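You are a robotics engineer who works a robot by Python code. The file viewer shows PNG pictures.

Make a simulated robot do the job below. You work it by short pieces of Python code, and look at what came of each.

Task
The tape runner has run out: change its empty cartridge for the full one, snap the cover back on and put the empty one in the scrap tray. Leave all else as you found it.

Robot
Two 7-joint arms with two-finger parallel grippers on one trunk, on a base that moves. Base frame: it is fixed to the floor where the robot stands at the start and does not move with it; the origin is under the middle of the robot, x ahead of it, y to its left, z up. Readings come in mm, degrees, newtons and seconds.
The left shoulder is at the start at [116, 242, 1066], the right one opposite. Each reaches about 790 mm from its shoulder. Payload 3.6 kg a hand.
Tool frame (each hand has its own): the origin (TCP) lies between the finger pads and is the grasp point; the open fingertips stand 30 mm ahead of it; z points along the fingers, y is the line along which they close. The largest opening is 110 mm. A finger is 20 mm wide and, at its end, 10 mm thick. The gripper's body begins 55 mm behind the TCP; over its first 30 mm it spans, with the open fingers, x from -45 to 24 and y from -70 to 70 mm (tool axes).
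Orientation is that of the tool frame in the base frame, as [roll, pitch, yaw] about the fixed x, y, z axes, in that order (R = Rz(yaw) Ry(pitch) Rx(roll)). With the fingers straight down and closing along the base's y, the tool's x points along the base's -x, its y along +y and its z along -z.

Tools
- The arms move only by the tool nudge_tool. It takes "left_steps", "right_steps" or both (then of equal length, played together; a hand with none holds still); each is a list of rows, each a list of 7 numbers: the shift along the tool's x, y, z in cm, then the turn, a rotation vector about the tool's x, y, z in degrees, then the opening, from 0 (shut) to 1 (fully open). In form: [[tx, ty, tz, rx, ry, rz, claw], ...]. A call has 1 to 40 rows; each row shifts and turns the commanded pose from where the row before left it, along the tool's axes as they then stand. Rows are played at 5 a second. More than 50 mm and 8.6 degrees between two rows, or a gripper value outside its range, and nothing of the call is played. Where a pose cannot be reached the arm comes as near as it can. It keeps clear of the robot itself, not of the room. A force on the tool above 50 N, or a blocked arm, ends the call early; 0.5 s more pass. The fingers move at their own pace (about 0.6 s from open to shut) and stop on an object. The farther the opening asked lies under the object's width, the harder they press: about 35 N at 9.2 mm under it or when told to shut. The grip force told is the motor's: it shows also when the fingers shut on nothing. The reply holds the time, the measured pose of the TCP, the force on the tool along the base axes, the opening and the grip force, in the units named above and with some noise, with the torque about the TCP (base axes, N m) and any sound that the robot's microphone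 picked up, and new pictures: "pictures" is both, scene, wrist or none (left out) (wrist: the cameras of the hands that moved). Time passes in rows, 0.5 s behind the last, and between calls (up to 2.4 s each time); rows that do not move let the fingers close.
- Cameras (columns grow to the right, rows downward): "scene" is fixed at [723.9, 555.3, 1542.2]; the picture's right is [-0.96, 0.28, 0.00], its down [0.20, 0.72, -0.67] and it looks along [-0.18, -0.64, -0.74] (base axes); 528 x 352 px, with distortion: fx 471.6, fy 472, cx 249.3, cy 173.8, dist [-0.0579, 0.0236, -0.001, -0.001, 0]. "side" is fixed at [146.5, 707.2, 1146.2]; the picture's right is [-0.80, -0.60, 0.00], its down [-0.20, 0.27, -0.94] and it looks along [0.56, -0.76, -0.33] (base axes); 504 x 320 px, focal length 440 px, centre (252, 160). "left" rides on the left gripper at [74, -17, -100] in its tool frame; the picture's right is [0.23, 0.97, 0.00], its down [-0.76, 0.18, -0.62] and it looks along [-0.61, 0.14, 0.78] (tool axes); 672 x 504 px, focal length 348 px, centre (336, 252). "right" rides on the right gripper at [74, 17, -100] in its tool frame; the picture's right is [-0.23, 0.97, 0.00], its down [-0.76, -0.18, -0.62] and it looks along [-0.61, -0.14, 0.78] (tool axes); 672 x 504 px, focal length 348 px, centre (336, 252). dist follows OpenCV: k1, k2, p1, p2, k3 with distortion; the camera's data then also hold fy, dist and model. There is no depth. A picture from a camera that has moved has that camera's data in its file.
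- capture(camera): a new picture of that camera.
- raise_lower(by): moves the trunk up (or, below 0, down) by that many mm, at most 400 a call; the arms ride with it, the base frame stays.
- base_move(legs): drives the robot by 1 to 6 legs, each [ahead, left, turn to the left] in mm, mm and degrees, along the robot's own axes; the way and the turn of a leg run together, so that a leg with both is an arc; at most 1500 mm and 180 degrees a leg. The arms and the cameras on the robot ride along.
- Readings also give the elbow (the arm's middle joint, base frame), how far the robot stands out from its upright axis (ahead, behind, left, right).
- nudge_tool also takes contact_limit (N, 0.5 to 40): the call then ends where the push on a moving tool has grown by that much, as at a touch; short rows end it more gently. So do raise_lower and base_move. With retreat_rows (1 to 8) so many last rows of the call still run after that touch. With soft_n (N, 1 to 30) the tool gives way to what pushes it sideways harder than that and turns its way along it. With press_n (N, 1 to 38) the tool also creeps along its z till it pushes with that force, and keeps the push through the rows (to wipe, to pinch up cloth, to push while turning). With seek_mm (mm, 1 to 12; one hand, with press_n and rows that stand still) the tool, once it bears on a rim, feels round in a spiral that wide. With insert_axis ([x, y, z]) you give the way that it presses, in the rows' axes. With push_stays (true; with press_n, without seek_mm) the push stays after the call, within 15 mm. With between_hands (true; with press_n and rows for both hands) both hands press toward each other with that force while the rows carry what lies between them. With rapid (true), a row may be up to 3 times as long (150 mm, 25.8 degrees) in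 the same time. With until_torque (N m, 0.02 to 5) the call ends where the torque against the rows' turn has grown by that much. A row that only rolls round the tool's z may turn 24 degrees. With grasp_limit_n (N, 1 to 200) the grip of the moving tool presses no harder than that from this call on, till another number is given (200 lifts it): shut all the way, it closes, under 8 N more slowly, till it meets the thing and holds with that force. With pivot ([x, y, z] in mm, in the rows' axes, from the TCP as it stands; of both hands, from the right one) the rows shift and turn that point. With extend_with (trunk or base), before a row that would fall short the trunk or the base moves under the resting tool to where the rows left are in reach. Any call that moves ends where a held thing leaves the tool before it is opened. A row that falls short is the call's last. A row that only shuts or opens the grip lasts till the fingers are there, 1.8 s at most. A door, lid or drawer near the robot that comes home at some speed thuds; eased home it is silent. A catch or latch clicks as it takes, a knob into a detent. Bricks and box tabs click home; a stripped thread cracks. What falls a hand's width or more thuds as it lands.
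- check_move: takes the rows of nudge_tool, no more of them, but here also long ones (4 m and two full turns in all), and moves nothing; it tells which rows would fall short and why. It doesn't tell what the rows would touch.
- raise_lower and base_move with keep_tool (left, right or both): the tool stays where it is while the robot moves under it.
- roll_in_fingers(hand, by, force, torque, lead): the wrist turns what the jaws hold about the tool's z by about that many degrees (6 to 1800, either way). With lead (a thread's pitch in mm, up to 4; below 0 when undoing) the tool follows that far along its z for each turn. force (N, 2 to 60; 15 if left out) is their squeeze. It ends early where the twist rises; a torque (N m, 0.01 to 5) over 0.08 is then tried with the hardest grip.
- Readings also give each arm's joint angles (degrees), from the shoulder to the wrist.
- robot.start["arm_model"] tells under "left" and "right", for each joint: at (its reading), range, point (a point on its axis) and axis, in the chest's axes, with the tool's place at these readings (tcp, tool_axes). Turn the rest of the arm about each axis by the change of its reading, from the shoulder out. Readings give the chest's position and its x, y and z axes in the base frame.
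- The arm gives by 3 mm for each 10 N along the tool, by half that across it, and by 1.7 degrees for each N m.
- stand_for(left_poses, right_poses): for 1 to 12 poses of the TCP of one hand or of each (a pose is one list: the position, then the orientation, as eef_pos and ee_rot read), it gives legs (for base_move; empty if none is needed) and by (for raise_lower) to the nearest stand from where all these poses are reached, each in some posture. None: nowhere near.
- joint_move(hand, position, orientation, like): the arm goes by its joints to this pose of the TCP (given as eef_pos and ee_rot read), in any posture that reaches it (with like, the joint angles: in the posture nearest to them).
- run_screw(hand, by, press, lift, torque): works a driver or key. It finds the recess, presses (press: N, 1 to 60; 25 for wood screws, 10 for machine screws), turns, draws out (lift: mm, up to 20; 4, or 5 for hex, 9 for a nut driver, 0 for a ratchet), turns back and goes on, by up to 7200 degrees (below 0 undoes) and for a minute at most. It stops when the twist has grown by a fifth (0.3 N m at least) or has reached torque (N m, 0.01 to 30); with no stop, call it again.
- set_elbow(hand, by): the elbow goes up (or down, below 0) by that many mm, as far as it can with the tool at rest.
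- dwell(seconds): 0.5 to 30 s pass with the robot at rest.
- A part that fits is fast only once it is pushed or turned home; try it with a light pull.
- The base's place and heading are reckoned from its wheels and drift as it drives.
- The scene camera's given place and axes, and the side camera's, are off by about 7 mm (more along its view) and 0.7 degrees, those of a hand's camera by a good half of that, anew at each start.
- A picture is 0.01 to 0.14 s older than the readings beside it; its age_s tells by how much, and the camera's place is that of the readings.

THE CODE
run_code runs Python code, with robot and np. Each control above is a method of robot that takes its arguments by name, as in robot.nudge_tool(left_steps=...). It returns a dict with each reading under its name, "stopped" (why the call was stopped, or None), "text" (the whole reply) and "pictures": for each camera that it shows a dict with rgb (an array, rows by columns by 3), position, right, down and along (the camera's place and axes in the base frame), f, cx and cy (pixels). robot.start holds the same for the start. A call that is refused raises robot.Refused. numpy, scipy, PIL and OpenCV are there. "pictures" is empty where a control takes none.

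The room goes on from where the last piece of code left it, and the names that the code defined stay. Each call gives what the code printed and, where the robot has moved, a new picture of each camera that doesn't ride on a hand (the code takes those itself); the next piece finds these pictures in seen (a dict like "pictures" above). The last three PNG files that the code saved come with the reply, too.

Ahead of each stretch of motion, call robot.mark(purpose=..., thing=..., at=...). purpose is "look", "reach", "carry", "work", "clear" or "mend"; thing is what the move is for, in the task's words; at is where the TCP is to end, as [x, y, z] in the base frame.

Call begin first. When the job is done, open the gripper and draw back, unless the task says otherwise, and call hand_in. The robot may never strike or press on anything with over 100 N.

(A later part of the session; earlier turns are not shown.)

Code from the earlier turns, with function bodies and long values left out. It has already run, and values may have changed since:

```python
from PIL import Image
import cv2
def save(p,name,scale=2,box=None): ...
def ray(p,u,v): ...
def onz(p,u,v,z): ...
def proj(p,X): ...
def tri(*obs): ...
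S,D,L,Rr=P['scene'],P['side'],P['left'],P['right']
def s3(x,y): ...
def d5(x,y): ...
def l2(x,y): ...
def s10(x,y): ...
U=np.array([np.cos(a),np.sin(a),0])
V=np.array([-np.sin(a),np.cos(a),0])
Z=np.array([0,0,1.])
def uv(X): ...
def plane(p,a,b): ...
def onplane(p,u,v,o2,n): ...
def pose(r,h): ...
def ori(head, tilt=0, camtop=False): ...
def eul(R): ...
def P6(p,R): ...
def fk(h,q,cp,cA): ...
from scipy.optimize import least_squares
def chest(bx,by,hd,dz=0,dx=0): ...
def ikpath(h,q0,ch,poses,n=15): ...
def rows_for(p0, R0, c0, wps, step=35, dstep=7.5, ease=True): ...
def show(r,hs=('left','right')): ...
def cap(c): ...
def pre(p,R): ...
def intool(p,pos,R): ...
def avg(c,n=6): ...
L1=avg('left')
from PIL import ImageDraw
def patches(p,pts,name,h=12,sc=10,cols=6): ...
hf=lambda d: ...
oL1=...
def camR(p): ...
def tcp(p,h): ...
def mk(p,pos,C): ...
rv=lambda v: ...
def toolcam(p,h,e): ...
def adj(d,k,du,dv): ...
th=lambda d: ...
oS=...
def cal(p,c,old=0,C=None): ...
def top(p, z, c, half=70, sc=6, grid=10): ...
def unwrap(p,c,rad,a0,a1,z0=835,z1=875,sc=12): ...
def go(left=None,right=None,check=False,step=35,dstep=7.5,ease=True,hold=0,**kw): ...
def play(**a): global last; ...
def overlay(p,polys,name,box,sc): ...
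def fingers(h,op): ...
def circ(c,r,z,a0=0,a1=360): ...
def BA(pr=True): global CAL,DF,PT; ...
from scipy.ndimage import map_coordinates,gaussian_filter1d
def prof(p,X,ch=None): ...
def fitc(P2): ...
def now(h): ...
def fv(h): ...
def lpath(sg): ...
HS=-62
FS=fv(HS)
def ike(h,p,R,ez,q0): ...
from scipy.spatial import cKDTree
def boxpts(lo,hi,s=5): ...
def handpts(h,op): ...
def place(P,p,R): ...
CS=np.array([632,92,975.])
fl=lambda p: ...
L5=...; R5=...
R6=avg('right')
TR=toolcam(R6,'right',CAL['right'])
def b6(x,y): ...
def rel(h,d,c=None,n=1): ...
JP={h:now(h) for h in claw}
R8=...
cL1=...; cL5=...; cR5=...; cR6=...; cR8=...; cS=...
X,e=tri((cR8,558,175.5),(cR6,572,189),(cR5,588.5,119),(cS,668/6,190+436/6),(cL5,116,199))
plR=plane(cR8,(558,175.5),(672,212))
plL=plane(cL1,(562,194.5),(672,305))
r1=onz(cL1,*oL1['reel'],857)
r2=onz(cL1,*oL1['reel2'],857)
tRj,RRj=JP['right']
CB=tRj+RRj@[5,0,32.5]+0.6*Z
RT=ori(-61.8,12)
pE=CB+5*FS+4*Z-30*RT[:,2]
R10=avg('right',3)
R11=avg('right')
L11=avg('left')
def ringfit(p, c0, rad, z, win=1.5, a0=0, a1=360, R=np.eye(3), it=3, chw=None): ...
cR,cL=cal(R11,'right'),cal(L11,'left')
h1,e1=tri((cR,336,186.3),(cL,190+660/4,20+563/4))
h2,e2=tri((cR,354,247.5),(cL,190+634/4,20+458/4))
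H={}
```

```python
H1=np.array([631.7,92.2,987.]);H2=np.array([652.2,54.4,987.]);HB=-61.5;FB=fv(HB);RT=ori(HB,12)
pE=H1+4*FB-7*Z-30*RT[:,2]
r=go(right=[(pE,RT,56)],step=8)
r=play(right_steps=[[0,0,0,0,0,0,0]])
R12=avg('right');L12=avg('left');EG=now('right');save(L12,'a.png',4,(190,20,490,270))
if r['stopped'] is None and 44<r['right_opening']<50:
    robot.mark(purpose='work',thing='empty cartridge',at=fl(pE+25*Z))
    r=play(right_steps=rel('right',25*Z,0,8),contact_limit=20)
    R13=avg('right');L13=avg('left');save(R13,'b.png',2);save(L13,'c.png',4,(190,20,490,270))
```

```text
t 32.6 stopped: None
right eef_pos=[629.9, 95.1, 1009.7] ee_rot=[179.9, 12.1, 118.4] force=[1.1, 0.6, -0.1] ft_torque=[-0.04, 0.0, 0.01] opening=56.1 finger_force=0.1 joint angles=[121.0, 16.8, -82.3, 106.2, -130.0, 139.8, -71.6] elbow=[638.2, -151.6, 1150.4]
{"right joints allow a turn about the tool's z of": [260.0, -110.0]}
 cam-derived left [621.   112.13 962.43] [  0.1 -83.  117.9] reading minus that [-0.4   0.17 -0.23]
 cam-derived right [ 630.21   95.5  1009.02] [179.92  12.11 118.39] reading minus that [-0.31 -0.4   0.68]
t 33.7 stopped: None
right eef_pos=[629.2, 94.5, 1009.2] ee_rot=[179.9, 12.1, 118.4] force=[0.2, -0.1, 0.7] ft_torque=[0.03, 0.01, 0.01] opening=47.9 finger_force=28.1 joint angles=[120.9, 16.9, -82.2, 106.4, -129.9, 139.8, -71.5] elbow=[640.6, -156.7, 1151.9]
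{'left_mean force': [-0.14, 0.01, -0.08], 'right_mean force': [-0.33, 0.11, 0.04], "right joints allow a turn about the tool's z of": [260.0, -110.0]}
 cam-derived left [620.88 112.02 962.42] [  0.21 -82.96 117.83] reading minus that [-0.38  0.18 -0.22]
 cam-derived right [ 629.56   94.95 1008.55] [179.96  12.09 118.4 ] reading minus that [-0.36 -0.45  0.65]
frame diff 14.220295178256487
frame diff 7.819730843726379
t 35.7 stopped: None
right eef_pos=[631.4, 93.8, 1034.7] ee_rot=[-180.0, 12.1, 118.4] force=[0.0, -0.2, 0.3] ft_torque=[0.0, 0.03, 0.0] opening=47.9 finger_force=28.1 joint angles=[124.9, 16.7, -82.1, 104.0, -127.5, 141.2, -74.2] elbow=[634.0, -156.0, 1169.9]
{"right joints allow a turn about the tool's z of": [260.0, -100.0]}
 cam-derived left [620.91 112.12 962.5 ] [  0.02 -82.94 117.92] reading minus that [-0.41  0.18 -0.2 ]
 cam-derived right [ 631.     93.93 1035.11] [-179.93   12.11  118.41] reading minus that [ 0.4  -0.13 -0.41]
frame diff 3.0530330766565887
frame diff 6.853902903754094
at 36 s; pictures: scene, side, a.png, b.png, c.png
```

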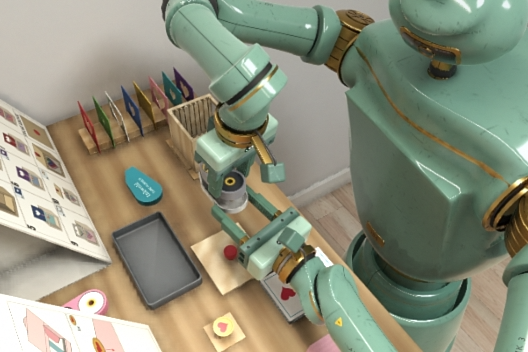

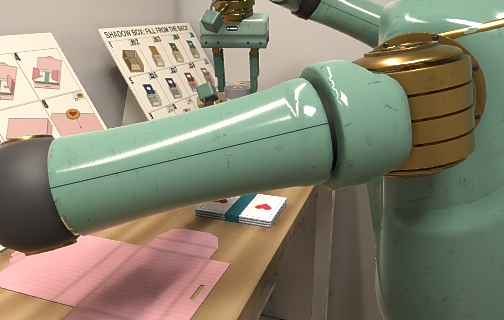

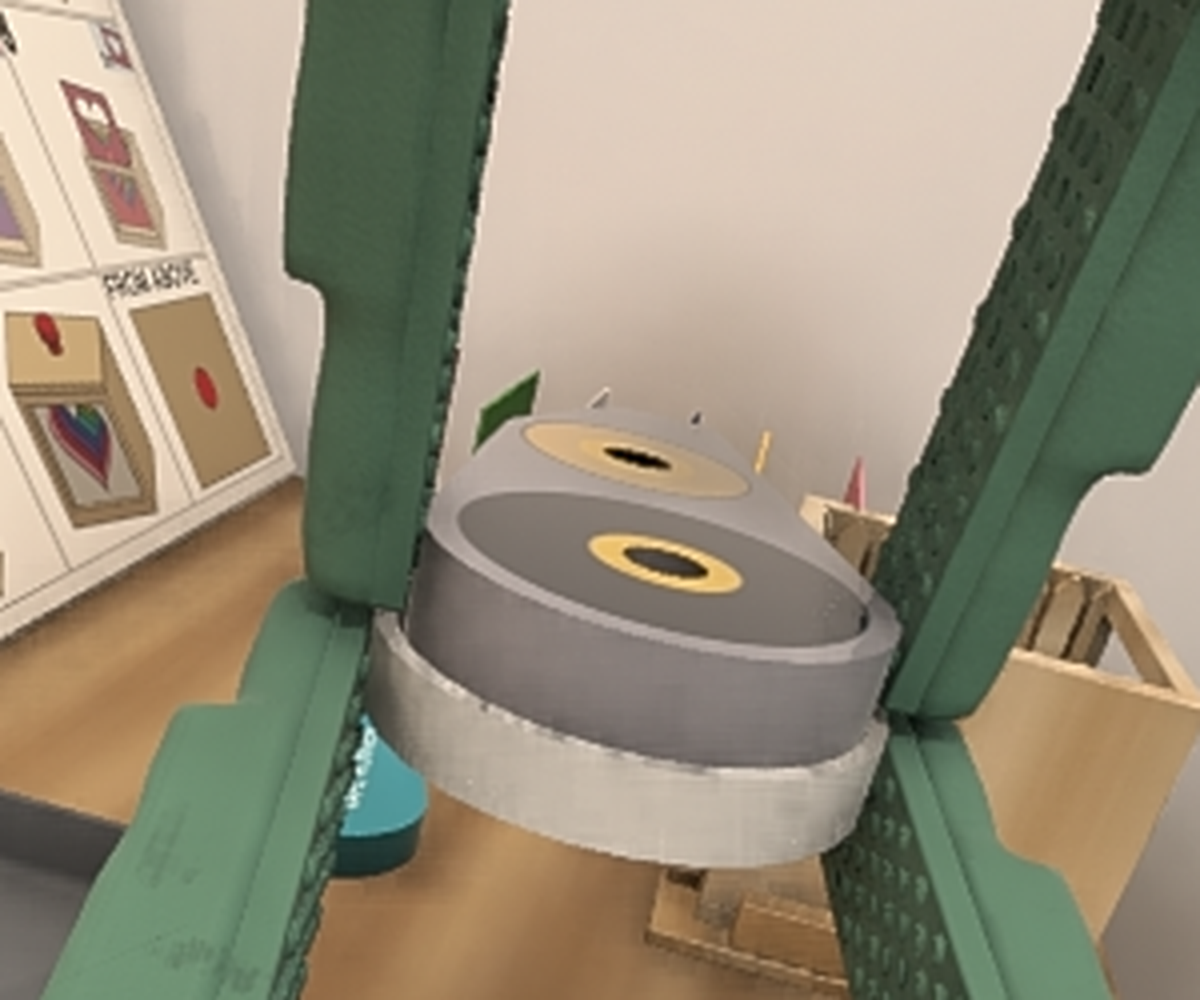

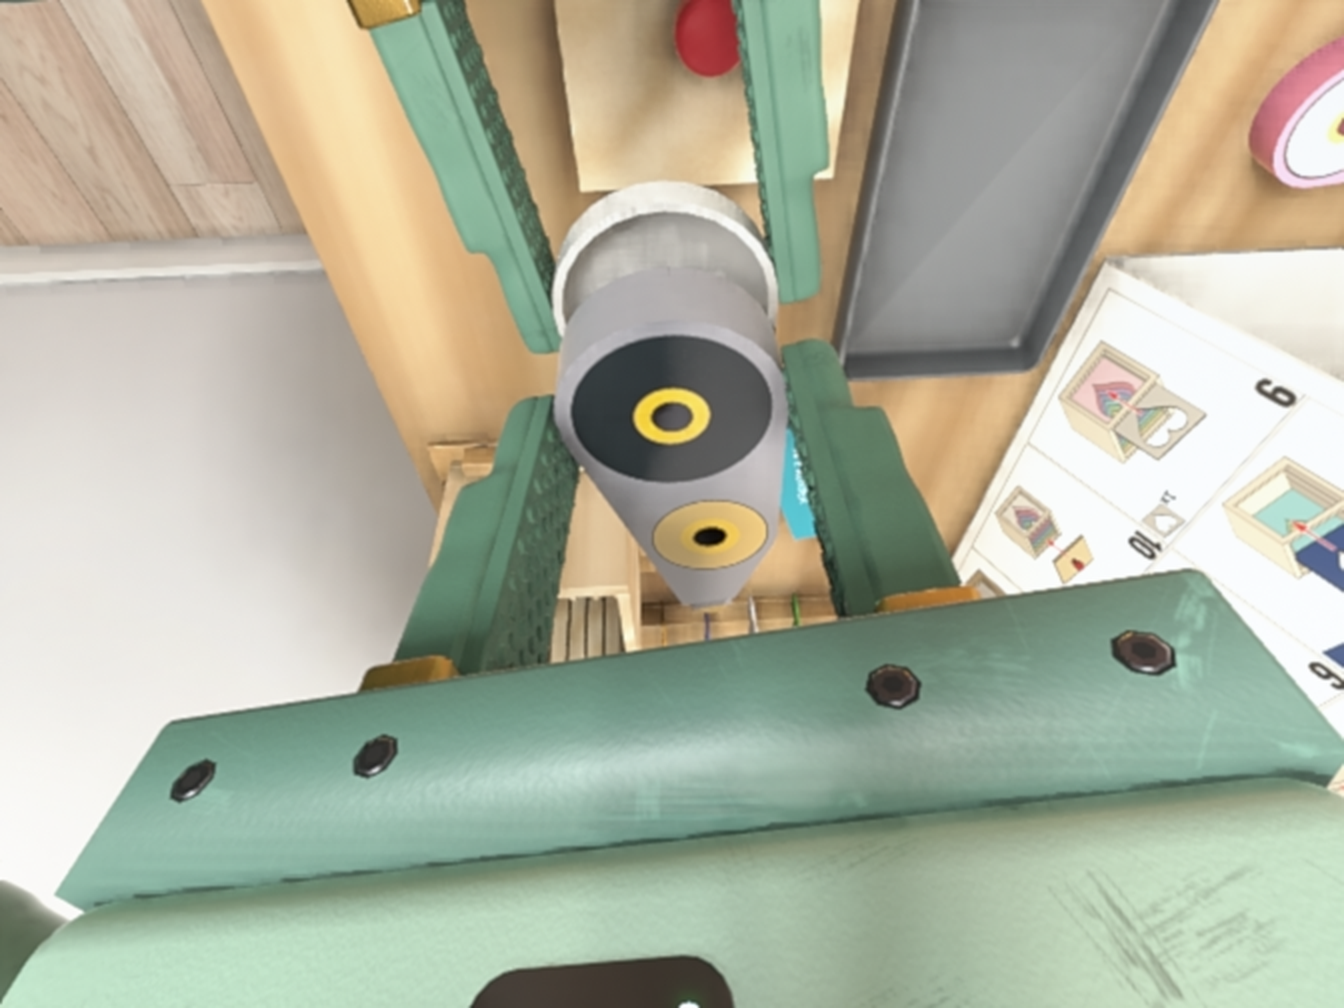

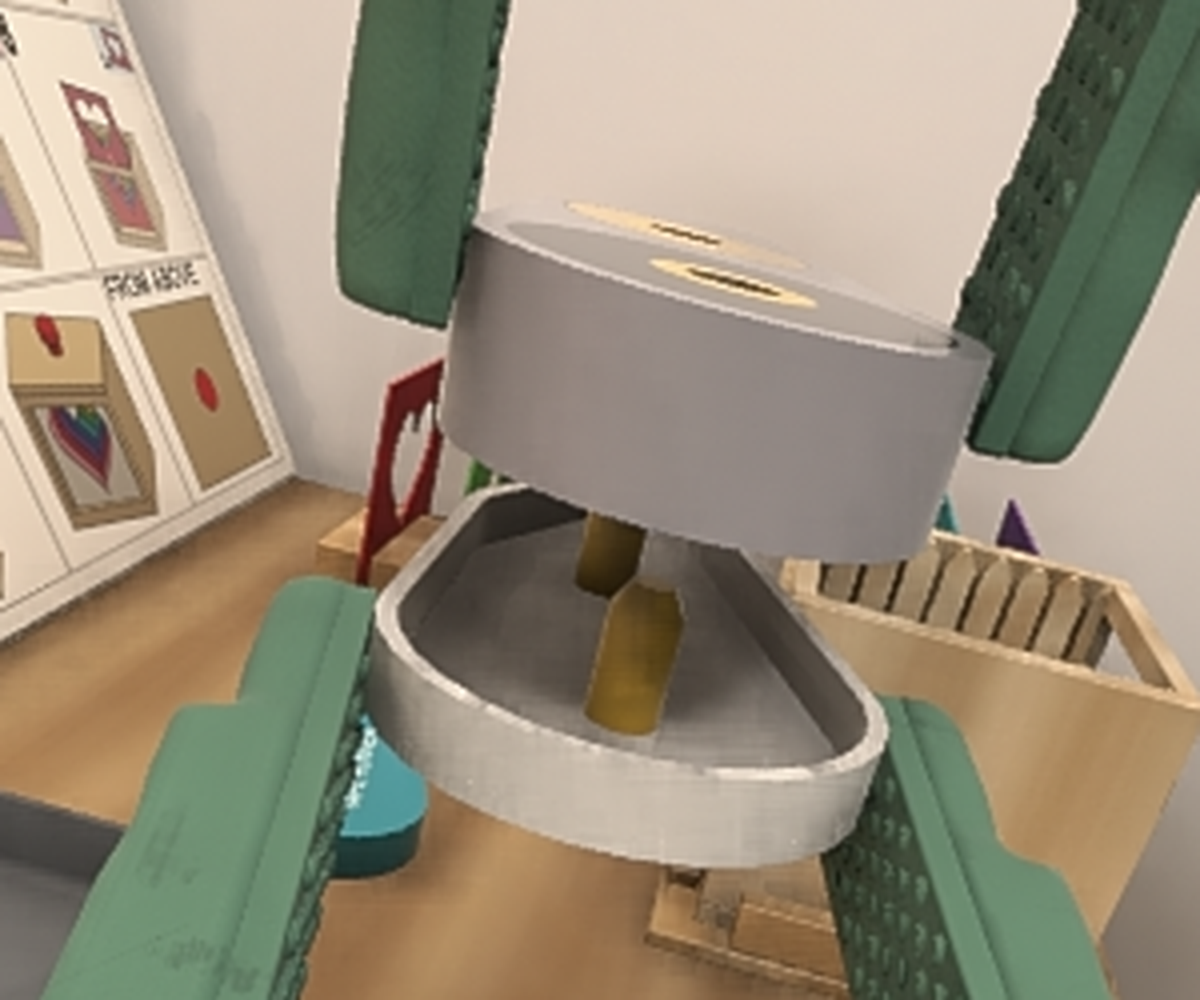

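```python
def topuv(p,z,u0,u1,v0,v1,sc=2,grid=50):
    i,j=np.mgrid[0:int((u1-u0)*sc),0:int((v1-v0)*sc)];X=(u1-(i+.5)/sc)[...,None]*U+(v1-(j+.5)/sc)[...,None]*V+z*Z
    q=proj(p,X.reshape(-1,3)).reshape(*i.shape,2).astype(np.float32)-.5
    im=Image.fromarray(cv2.remap(p['rgb'],q[...,0],q[...,1],cv2.INTER_CUBIC));d=ImageDraw.Draw(im,'RGBA')
    for g in range(int(np.ceil(u0/grid)*grid),u1,grid): y=(u1-g)*sc;d.line([(0,y),(im.width,y)],fill=(0,0,0,70));d.text((0,y),str(g),fill=(0,0,0))
    for g in range(int(np.ceil(v0/grid)*grid),v1,grid): y=(v1-g)*sc;d.line([(y,0),(y,im.height)],fill=(0,0,0,70));d.text((y+2,0),str(g),fill=(0,0,0))
    return im
S2=avg('scene');topuv(cal(S2,'scene'),840,470,950,-600,120).save('a.png')
print([uv(onz(cal(S2,'scene'),x/3,y/3,z)) for x,y,z in [(298,456,845),(343,441,845),(430,405,845)]])
print(uv(tri((cal(S2,'scene'),272/3,372/3),(cL5,584/2,203/2))[0]))
```

```text
frame diff 0.806472035697888
[array([ 752.7 , -450.64,  845.  ]), array([ 719.79, -447.41,  845.  ]), array([ 651.5 , -448.02,  845.  ])]
[ 751.16 -449.42  924.99]
at 36 s; pictures: a.png
```

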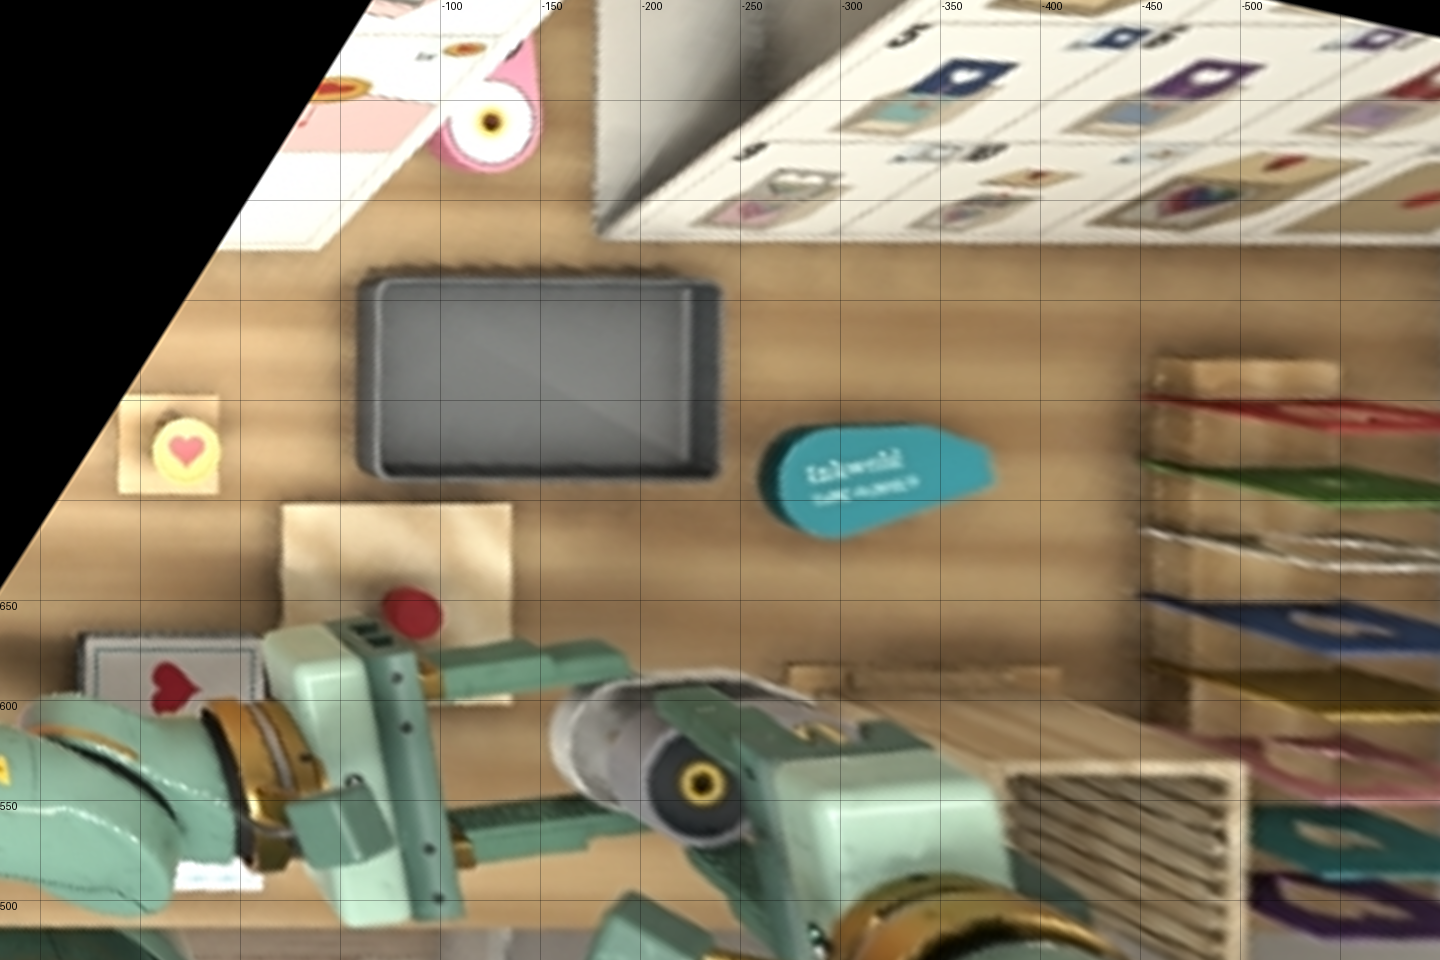

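```python
c9=cal(R10,'right')
print([uv(onz(c9,x/2,y/2,843)) for x,y in [(1344,190),(1140,572)]],[uv(onz(c9,x/2,y/2,852.3)) for x,y in [(801,400),(793,575)]])
hub=785*U-315*V+858*Z;RP=ori(-73,12)
hubT=EG[1].T@(H1-EG[0]);print(hubT)
pP=hub-RP@hubT;print(pP)
wp=[([700,40,1040],ori(-65,12)),(pP+[-8,12,100],RP),(pP+8*Z,RP)]
go(right=wp,check=True)
```

```text
[array([ 831.06, -248.31,  843.  ]), array([ 831.75, -341.72,  843.  ])] [array([ 738.24, -281.73,  852.3 ]), array([ 740.2 , -330.56,  852.3 ])]
[ 1.15  0.56 21.79]
[841.26 -68.63 879.55]
13 rows: every row is in reach
at 36 s; pictures: scene, side
```

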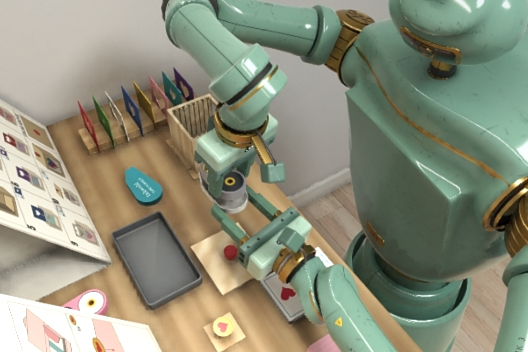

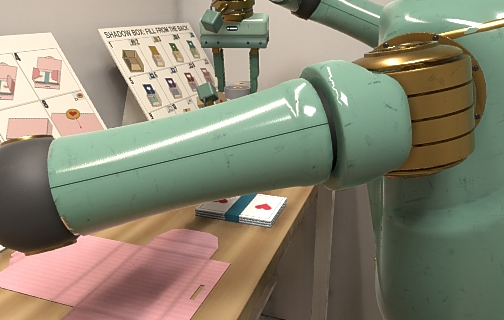

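```python
robot.mark(purpose='carry',thing='empty cartridge',at=fl(pP))
r=go(right=wp)
if r['stopped'] is None:
    r=play(right_steps=rel('right',-12*Z,0,6),contact_limit=2.5)
R14=avg('right');L14=avg('left');save(R14,'a.png',2);save(L14,'b.png',6,(220,80,460,250));PARK=now('right')
```

```text
t 38.9 stopped: None
right eef_pos=[842.0, -67.4, 887.6] ee_rot=[-179.9, 12.0, 107.0] force=[-0.5, -0.3, -0.3] ft_torque=[0.01, -0.01, -0.03] opening=47.9 finger_force=27.8 joint angles=[109.1, 33.8, -93.7, 77.6, -136.4, 118.2, -93.7] elbow=[635.4, -244.8, 1078.3]
{"right joints allow a turn about the tool's z of": [280.0, -80.0]}
 cam-derived left [621.01 112.02 962.49] [  0.04 -82.94 117.91] reading minus that [-0.41  0.18 -0.19]
 cam-derived right [842.67 -66.39 887.25] [-179.89   12.06  107.  ] reading minus that [-0.67 -1.01  0.35]
t 40.6 stopped: stopped in row 6 (right hand): the force on the tool changed by as much as was asked; the commanded pose now lies on the row's line, as far along as the tool got
right eef_pos=[841.1, -67.9, 880.2] ee_rot=[-179.9, 12.0, 107.1] force=[-0.2, 0.1, -0.3] ft_torque=[-0.03, 0.01, -0.02] opening=47.9 finger_force=28.5 joint angles=[108.3, 33.9, -93.8, 77.6, -136.5, 117.3, -93.1] elbow=[636.8, -243.4, 1075.1]
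{"right joints allow a turn about the tool's z of": [280.0, -90.0], 'stopped in row 6 (right hand)': "the force on the tool changed by as much as was asked; the commanded pose now lies on the row's line, as far along as the tool got"}
 cam-derived left [620.86 112.02 962.59] [  0.01 -82.94 117.93] reading minus that [-0.36  0.18 -0.19]
 cam-derived right [841.71 -67.13 880.09] [-179.91   12.    107.1 ] reading minus that [-0.61 -0.77  0.11]
frame diff 4.364029234378937
frame diff 3.7921725403124213
at 41 s; pictures: scene, side, a.png, b.png
```

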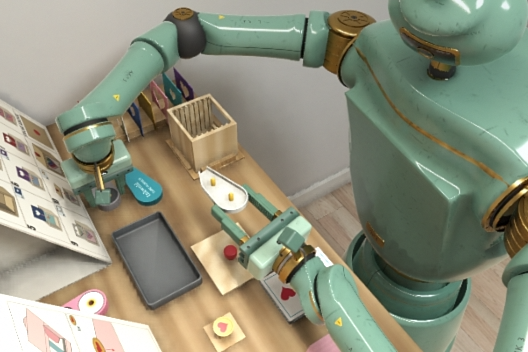

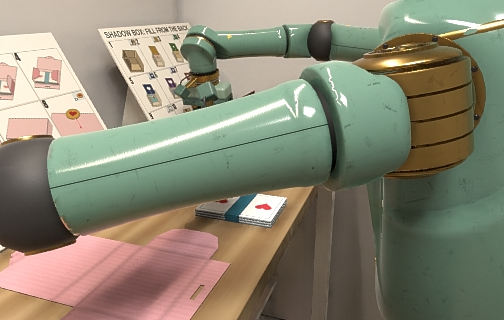

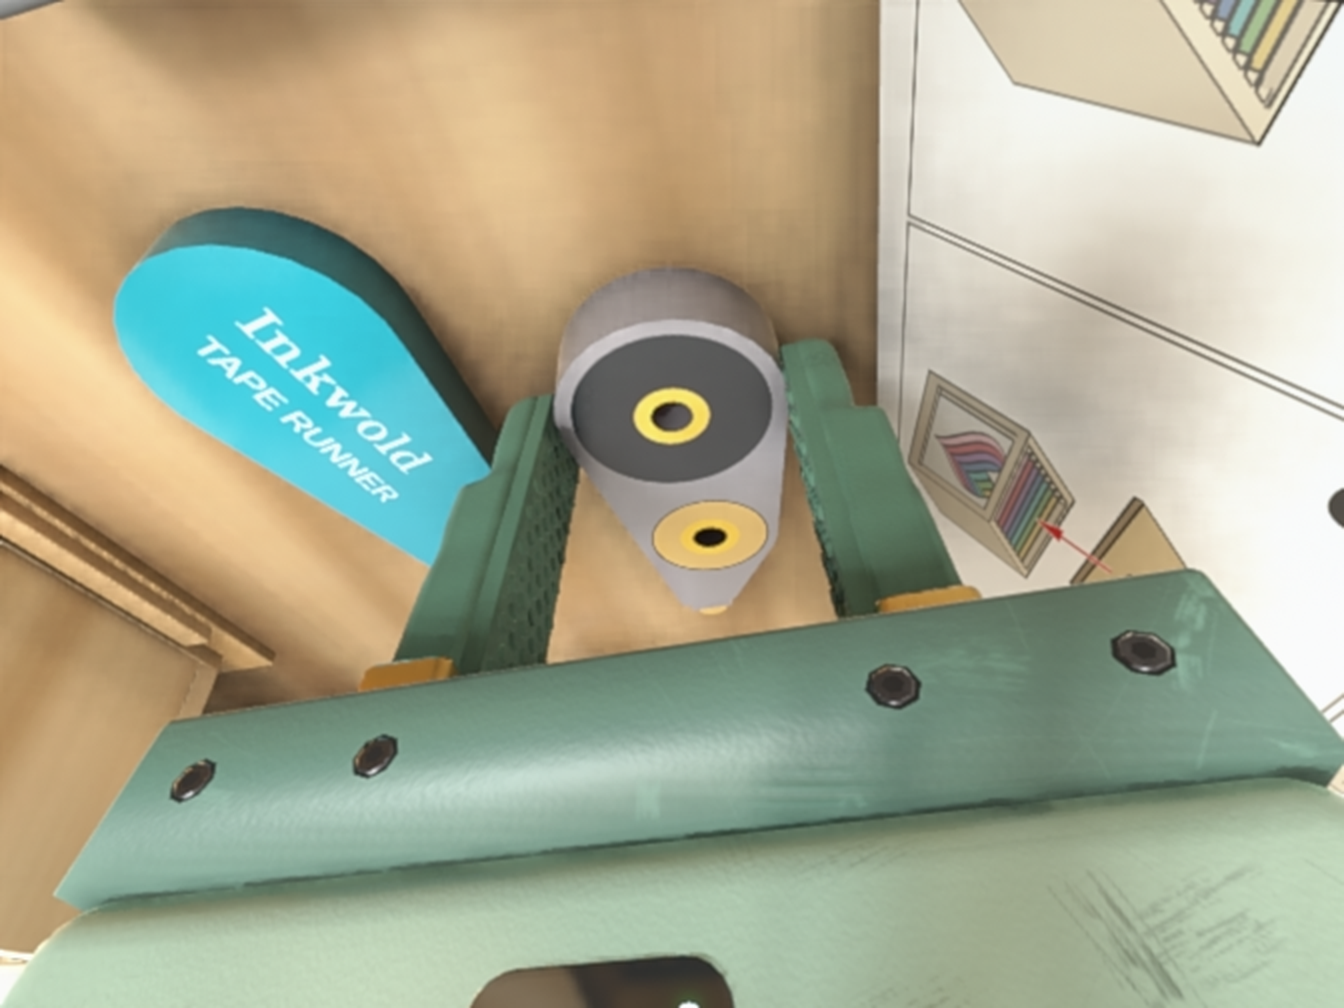

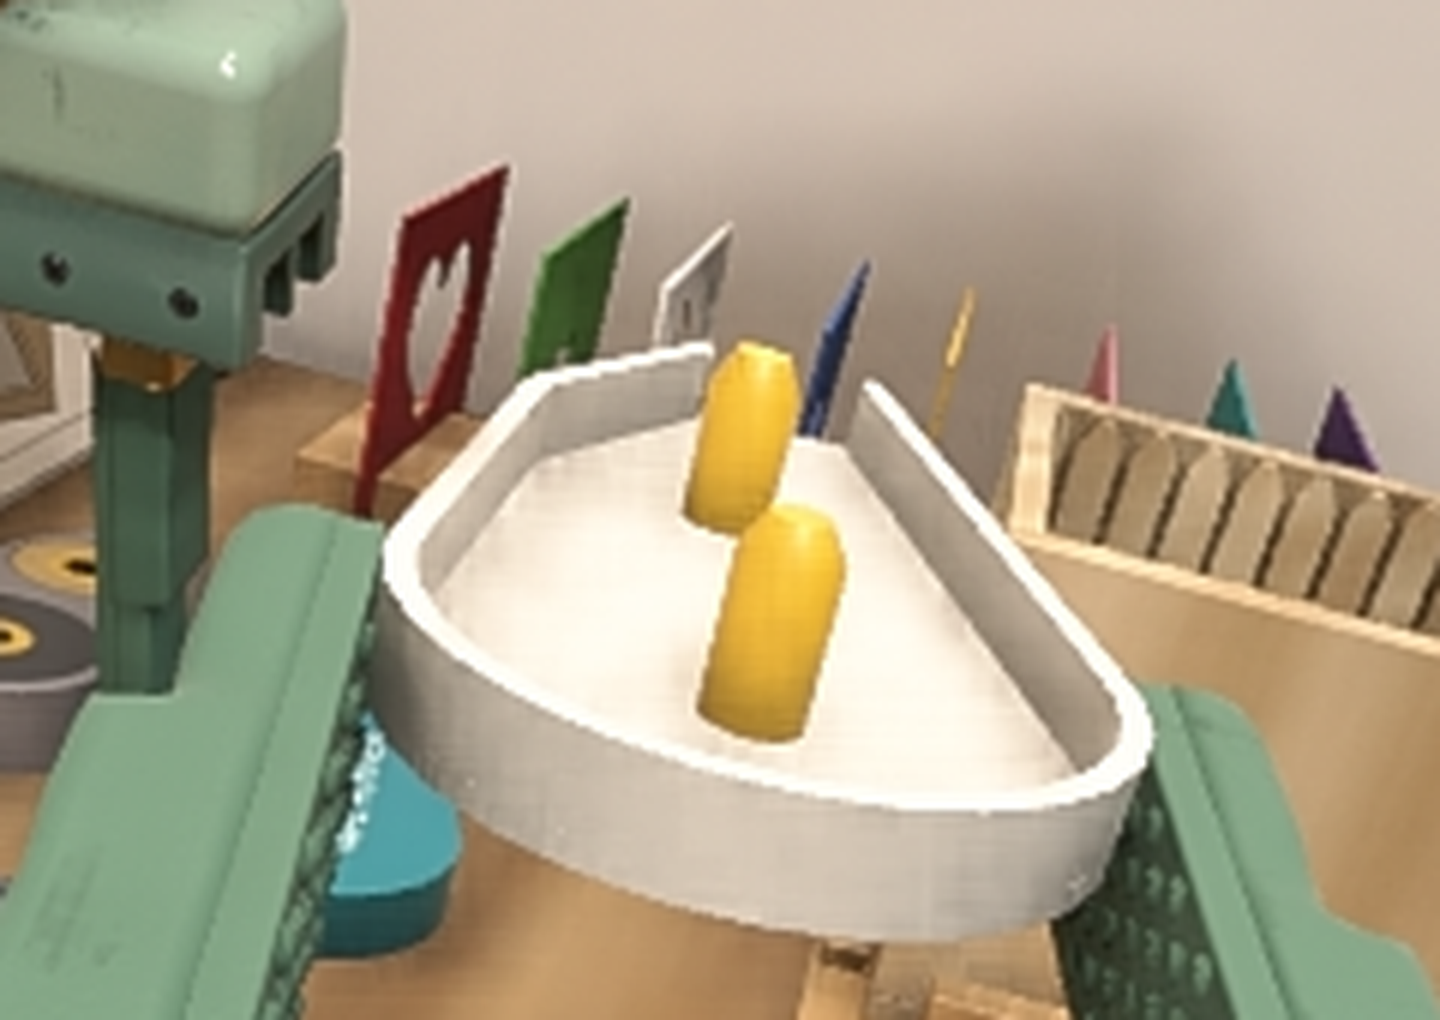

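```python
RF=ori(16.5,12);hubF=np.array([884,152,858.4]);pF=hubF-RF@hubT
wp=[(PARK[0]+35*Z,RP),(785*U-200*V+950*Z,ori(-25,12),66),(845*U-109*V+945*Z,RF,66)]
ck=robot.check_move(right_steps=rows_for(*now('right'),56/110,wp+[(pF+20*Z,RF),(pF,RF)]))['text'];print(ck)
if ck.startswith('every'):
    robot.mark(purpose='clear',thing='empty cartridge',at=fl(PARK[0]+35*Z))
    r=play(right_steps=[[0,0,0,0,0,0,56/110]]);R15=avg('right',3)
    robot.mark(purpose='reach',thing='full cartridge',at=fl(pF))
    r=go(right=wp)
    R16=avg('right');L16=avg('left');save(R16,'a.png',2);save(L16,'b.png',2)
```

```text
every row is in reach
t 41.1 stopped: None
right eef_pos=[842.0, -68.8, 879.3] ee_rot=[-179.8, 12.0, 107.1] force=[0.0, -0.6, -0.5] ft_torque=[0.02, -0.01, 0.0] opening=56.0 finger_force=0.1 joint angles=[108.2, 34.0, -93.8, 77.8, -136.5, 117.2, -93.1] elbow=[634.1, -243.8, 1074.9]
{'left_mean force': [0.12, 0.32, -0.26], 'right_mean force': [-0.06, 0.15, 0.29], "right joints allow a turn about the tool's z of": [280.0, -90.0]}
 cam-derived left [621.01 112.07 962.5 ] [  0.04 -82.94 117.91] reading minus that [-0.41  0.23 -0.2 ]
 cam-derived right [842.06 -68.24 879.19] [-179.79   12.01  107.08] reading minus that [-0.06 -0.56  0.11]
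frame diff 3.149099859851348
t 44.4 stopped: None
right eef_pos=[839.3, 142.6, 946.5] ee_rot=[-179.9, 12.0, -163.4] force=[-0.5, 0.4, 0.5] ft_torque=[-0.01, 0.01, -0.01] opening=66.4 finger_force=0.0 joint angles=[115.5, 9.3, -93.6, 63.0, -121.0, 101.9, -164.3] elbow=[648.1, -113.0, 1110.0]
{"right joints allow a turn about the tool's z of": [350.0, -10.0]}
 cam-derived left [620.95 112.02 962.54] [  0.02 -82.94 117.92] reading minus that [-0.35  0.18 -0.24]
 cam-derived right [839.55 142.93 946.62] [-179.87   12.07 -163.45] reading minus that [-0.25 -0.33 -0.12]
frame diff 9.18911111898463
frame diff 2.040778927311665
at 44 s; pictures: scene, side, a.png, b.png
```

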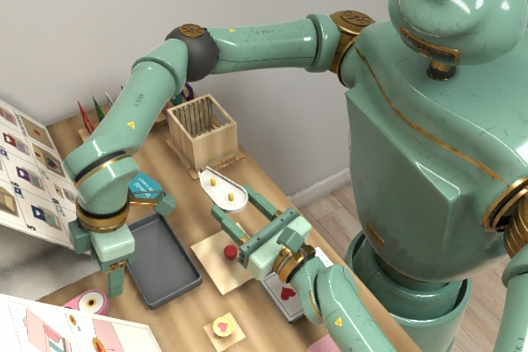

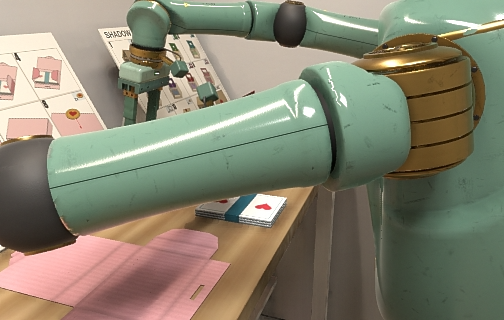

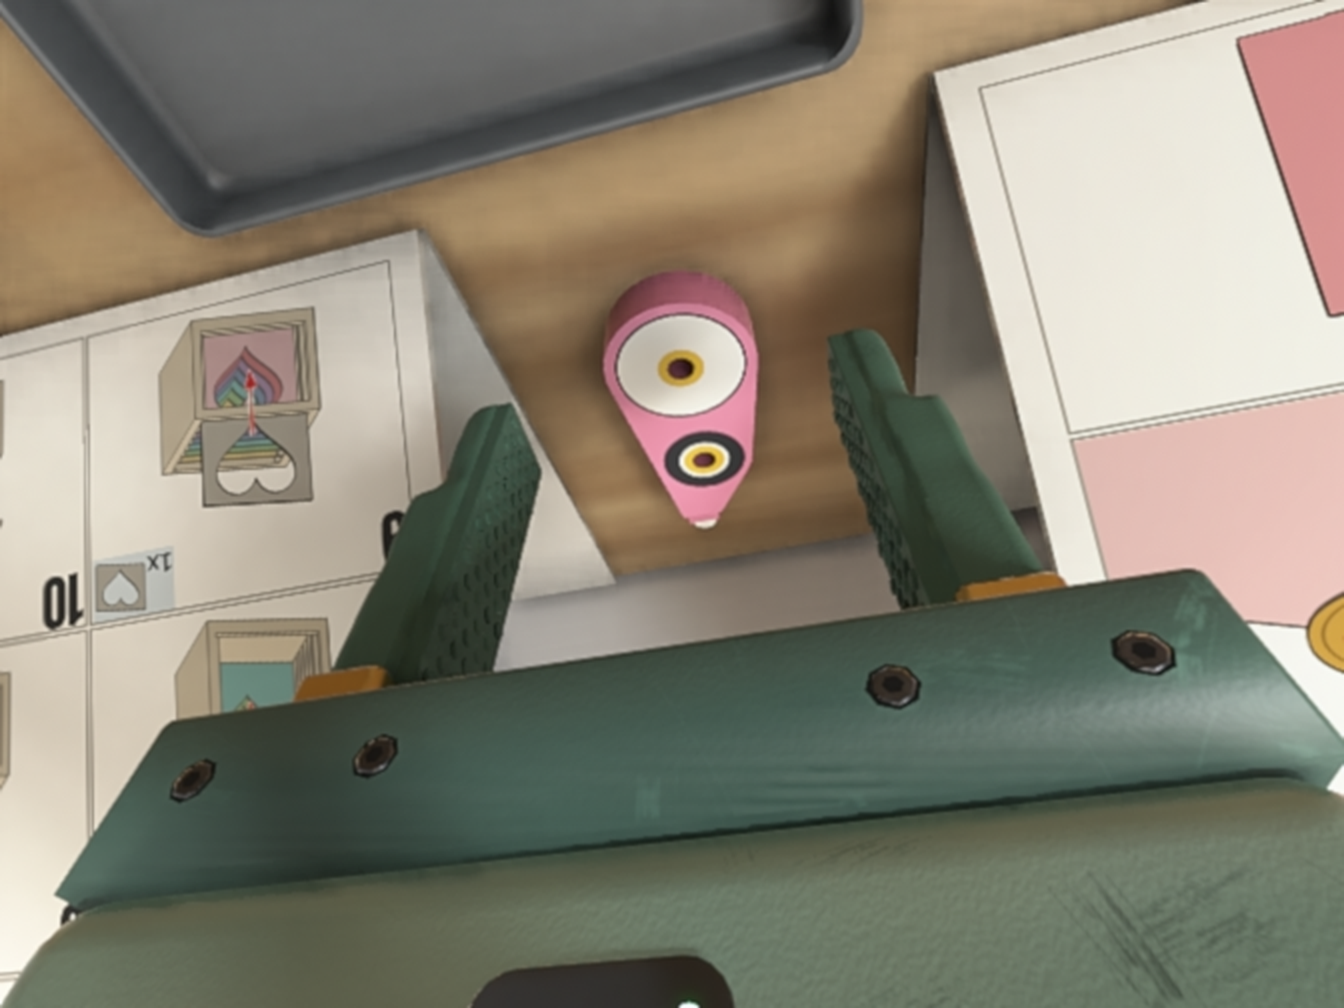

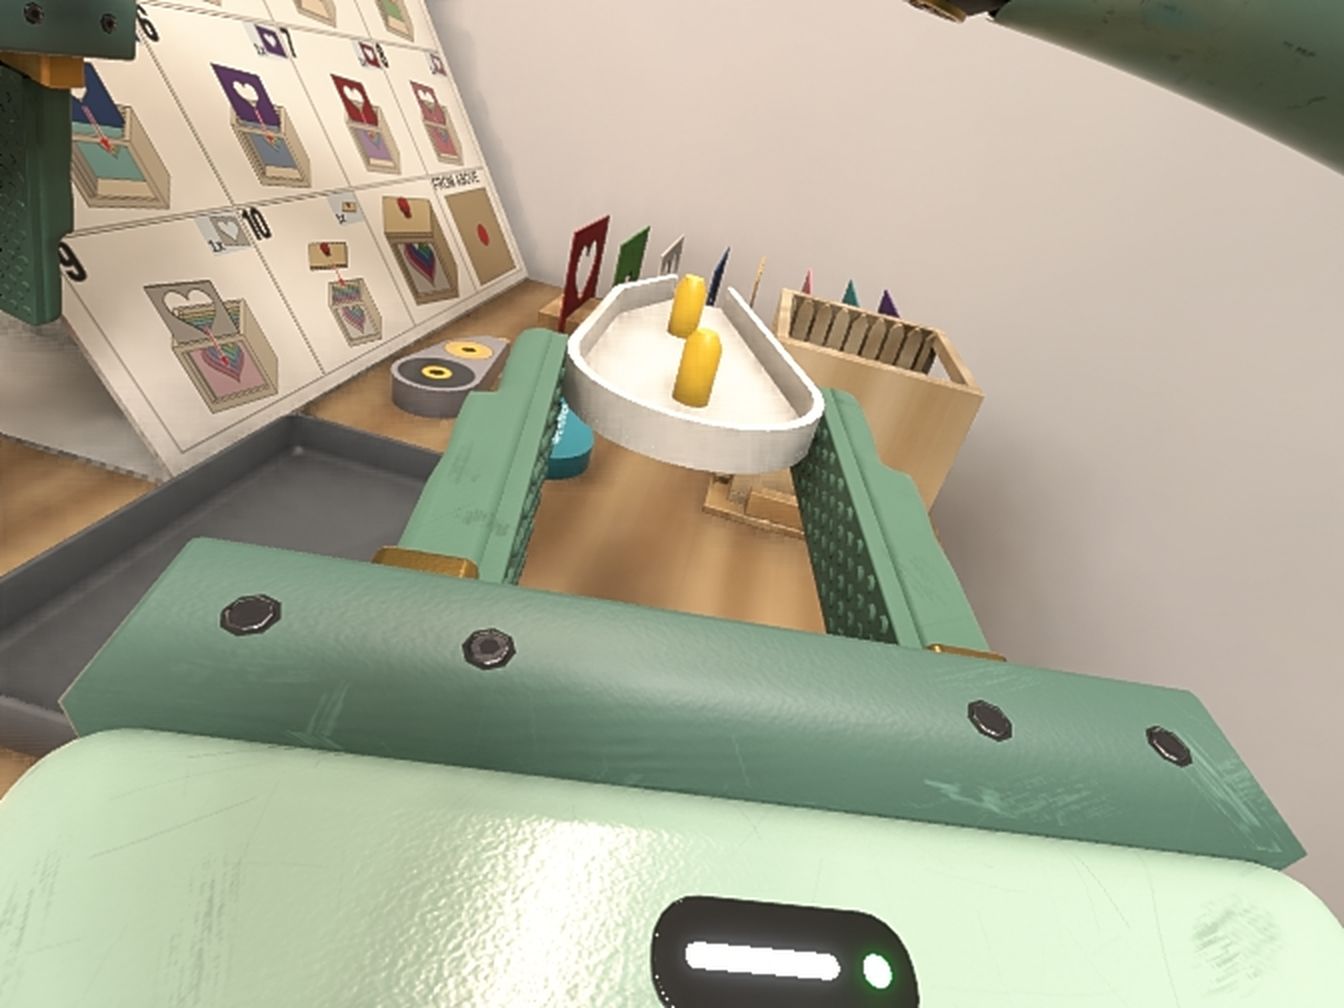

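```python
c=cal(R16,'right');zc=858.2
f1=ringfit(c,onz(c,340,184,zc),20.5,zc,2);f2=ringfit(c,onz(c,352,230,zc),14.2,zc,2);print(f1,f2)
d=f2[0]-f1[0];hdF=np.degrees(np.arctan2(d[1],d[0]));print(hdF,np.linalg.norm(d),uv(f1[0]))
nb=-U*np.cos(np.radians(30))+Z*.5
print('b1',[uv(onplane(c,x/2,y/2,831*U+843*Z,nb)) for x,y in [(418,232),(438,470)]],[uv(onz(c,x/2,y/2,842)) for x,y in [(426,235),(614,580)]])
print('b2',[uv(onplane(c,x/2,y/2,825*U+843*Z,nb)) for x,y in [(933,73),(1056,570)]])
print('wall/back edge',uv(onz(c,400,275,840)))
print('rail',[onplane(TR,x/2,y/2,np.array([24,0,0]),np.array([1,0,0])) for x,y in [(175,719),(1195,568),(55,893)]])
```

```text
(array([883.93, 152.43, 858.2 ]), np.float64(19.67), 0.04) (array([925.81, 164.12, 858.2 ]), np.float64(14.53), 0.06)
15.59760098815337 43.47301337580809 [ 889.88 -112.66  858.2 ]
b1 [array([ 833.28, -173.24,  846.95]), array([ 866.86, -174.51,  905.11])] [array([ 836.96, -173.81,  842.  ]), array([1023.2 , -175.11,  842.  ])]
b2 [array([827.29, -36.54, 846.97]), array([886.99, -36.49, 950.36])]
wall/back edge [1027.38  -84.58  840.  ]
rail [array([ 24.  , -51.67, -54.55]), array([ 24.  ,  52.58, -54.88]), array([ 24.  , -52.75, -72.52])]
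at 44 s; pictures: none, as the robot has not moved
```

```python
RF=ori(15.6,12);hubF=np.array([883.9,152.4,858.3]);pF=hubF-RF@np.array([1.15,0,22.0])
r=go(right=[(pF+26*Z-6*U+2.5*V,RF,64),(pF,RF,60)],step=14)
R17=avg('right');save(R17,'a.png',2)
c=cal(R17,'right');t,R_=tcp(R17,'right')
f1=ringfit(c,hubF,7.8,zc,2);print(f1,R_.T@(f1[0]-t))
if r['stopped'] is None and np.linalg.norm(R_.T@(f1[0]-t)-[1.15,0,22])<2.5:
    r=play(right_steps=[[0,0,0,0,0,0,0]]);R18=avg('right');save(R18,'a.png',2)
```

```text
t 46.5 stopped: None
right eef_pos=[879.7, 150.4, 879.2] ee_rot=[179.7, 12.2, -164.5] force=[-0.5, 0.6, 0.3] ft_torque=[0.0, 0.01, -0.01] opening=60.7 finger_force=0.2 joint angles=[107.9, 2.1, -94.7, 45.1, -120.6, 93.7, -170.0] elbow=[641.2, -69.5, 1071.2]
{"right joints allow a turn about the tool's z of": [350.0, 0.0]}
 cam-derived left [620.91 112.12 962.6 ] [  0.02 -82.94 117.93] reading minus that [-0.41  0.18 -0.2 ]
 cam-derived right [881.11 150.56 879.98] [ 179.71   12.18 -164.51] reading minus that [-1.41 -0.16 -0.78]
frame diff 8.90793001228269
(array([884.64, 152.82, 858.2 ]), np.float64(7.22), 0.02) [ 2.21  1.35 22.6 ]
t 47.5 stopped: None
right eef_pos=[880.0, 150.6, 879.4] ee_rot=[179.7, 11.9, -164.5] force=[-0.3, -1.0, 0.1] ft_torque=[-0.01, 0.0, 0.01] opening=47.7 finger_force=27.7 joint angles=[107.9, 1.9, -94.7, 44.6, -120.5, 93.9, -170.4] elbow=[643.8, -72.6, 1073.9]
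{'left_mean force': [0.05, 0.04, -0.17], 'right_mean force': [0.2, 0.06, -0.02], "right joints allow a turn about the tool's z of": [350.0, 0.0]}
 cam-derived left [621.01 112.21 962.5 ] [  0.07 -82.94 117.88] reading minus that [-0.41  0.19 -0.2 ]
 cam-derived right [881.27 150.27 880.01] [ 179.77   11.95 -164.49] reading minus that [-1.27  0.33 -0.61]
frame diff 6.716457821554548
at 48 s; pictures: scene, side, a.png
```

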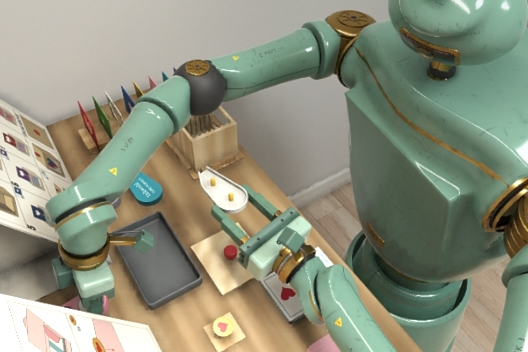

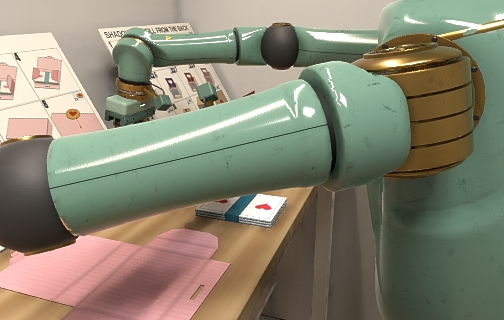

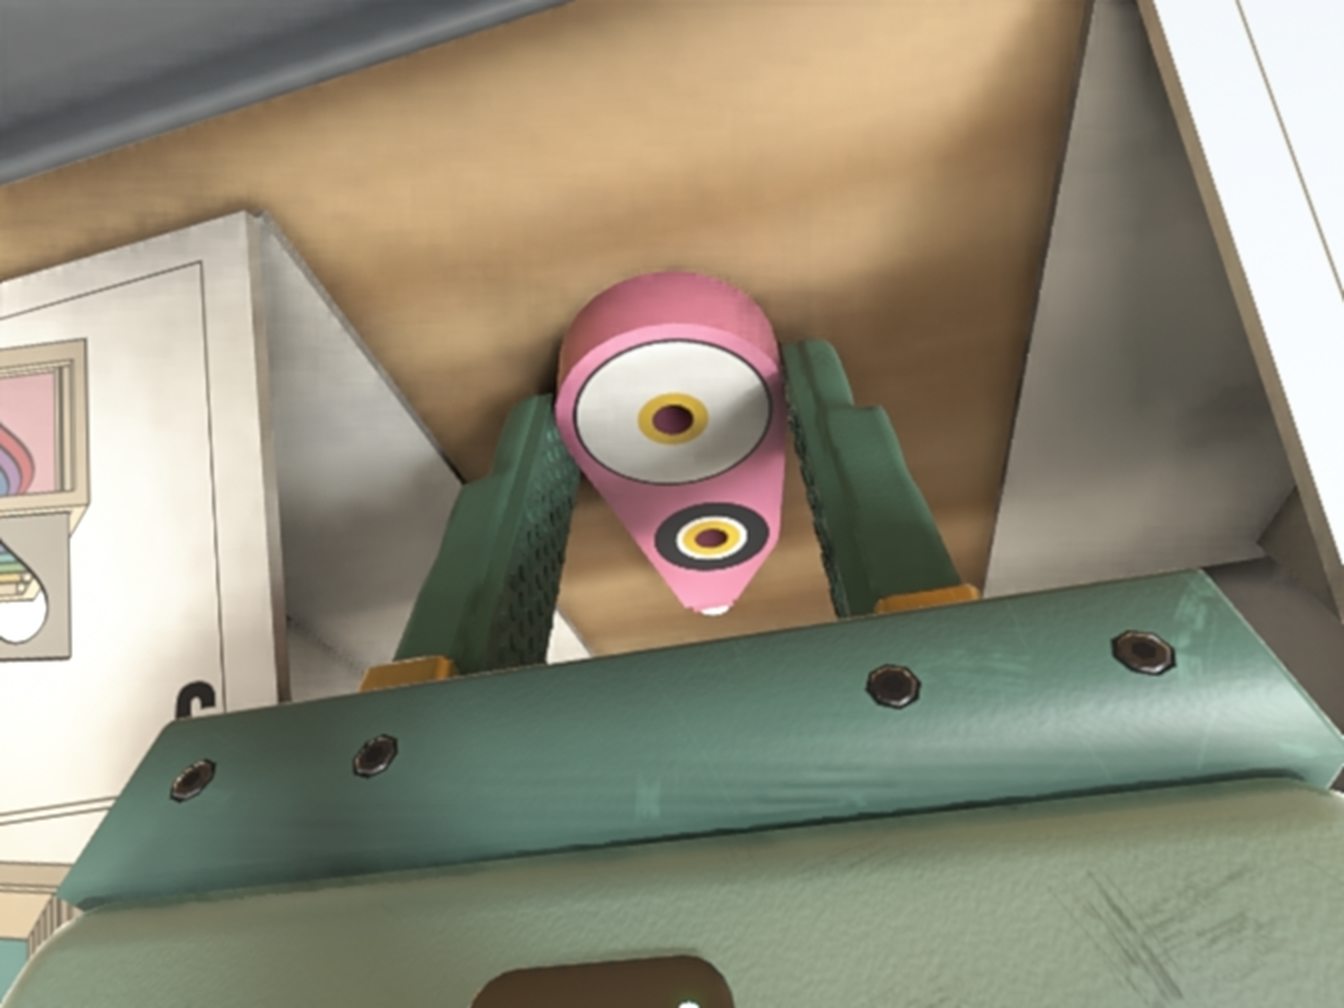

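```python
robot.mark(purpose='carry',thing='full cartridge',at=fl(pE))
wp=[(pF+22*Z+4*V-8*U,RF),(830*U-106*V+960*Z,RF),(780*U-106*V+1015*Z,ori(5,12)),(700*U-102*V+1045*Z,ori(-35,12)),(pE+32*Z+8*U,RT),(pE+22*Z,RT)]
r=go(right=wp,step=26)
R19=avg('right');L19=avg('left');save(R19,'a.png',2);save(L19,'b.png',4,(190,20,490,270))
```

```text
t 51.7 stopped: None
right eef_pos=[629.2, 95.2, 1030.1] ee_rot=[179.6, 11.8, 118.1] force=[0.3, 0.2, -0.5] ft_torque=[-0.01, -0.01, -0.01] opening=47.7 finger_force=27.4 joint angles=[125.3, 16.8, -82.9, 104.7, -125.6, 138.6, -71.6] elbow=[634.8, -155.9, 1171.2]
{"right joints allow a turn about the tool's z of": [260.0, -110.0]}
 cam-derived left [620.87 112.22 962.6 ] [  0.   -82.93 117.95] reading minus that [-0.37  0.18 -0.2 ]
 cam-derived right [ 629.56   95.82 1030.15] [179.67  11.84 118.12] reading minus that [-0.36 -0.62 -0.05]
frame diff 10.378735985134794
frame diff 3.4771707294028724
at 52 s; pictures: scene, side, a.png, b.png
```

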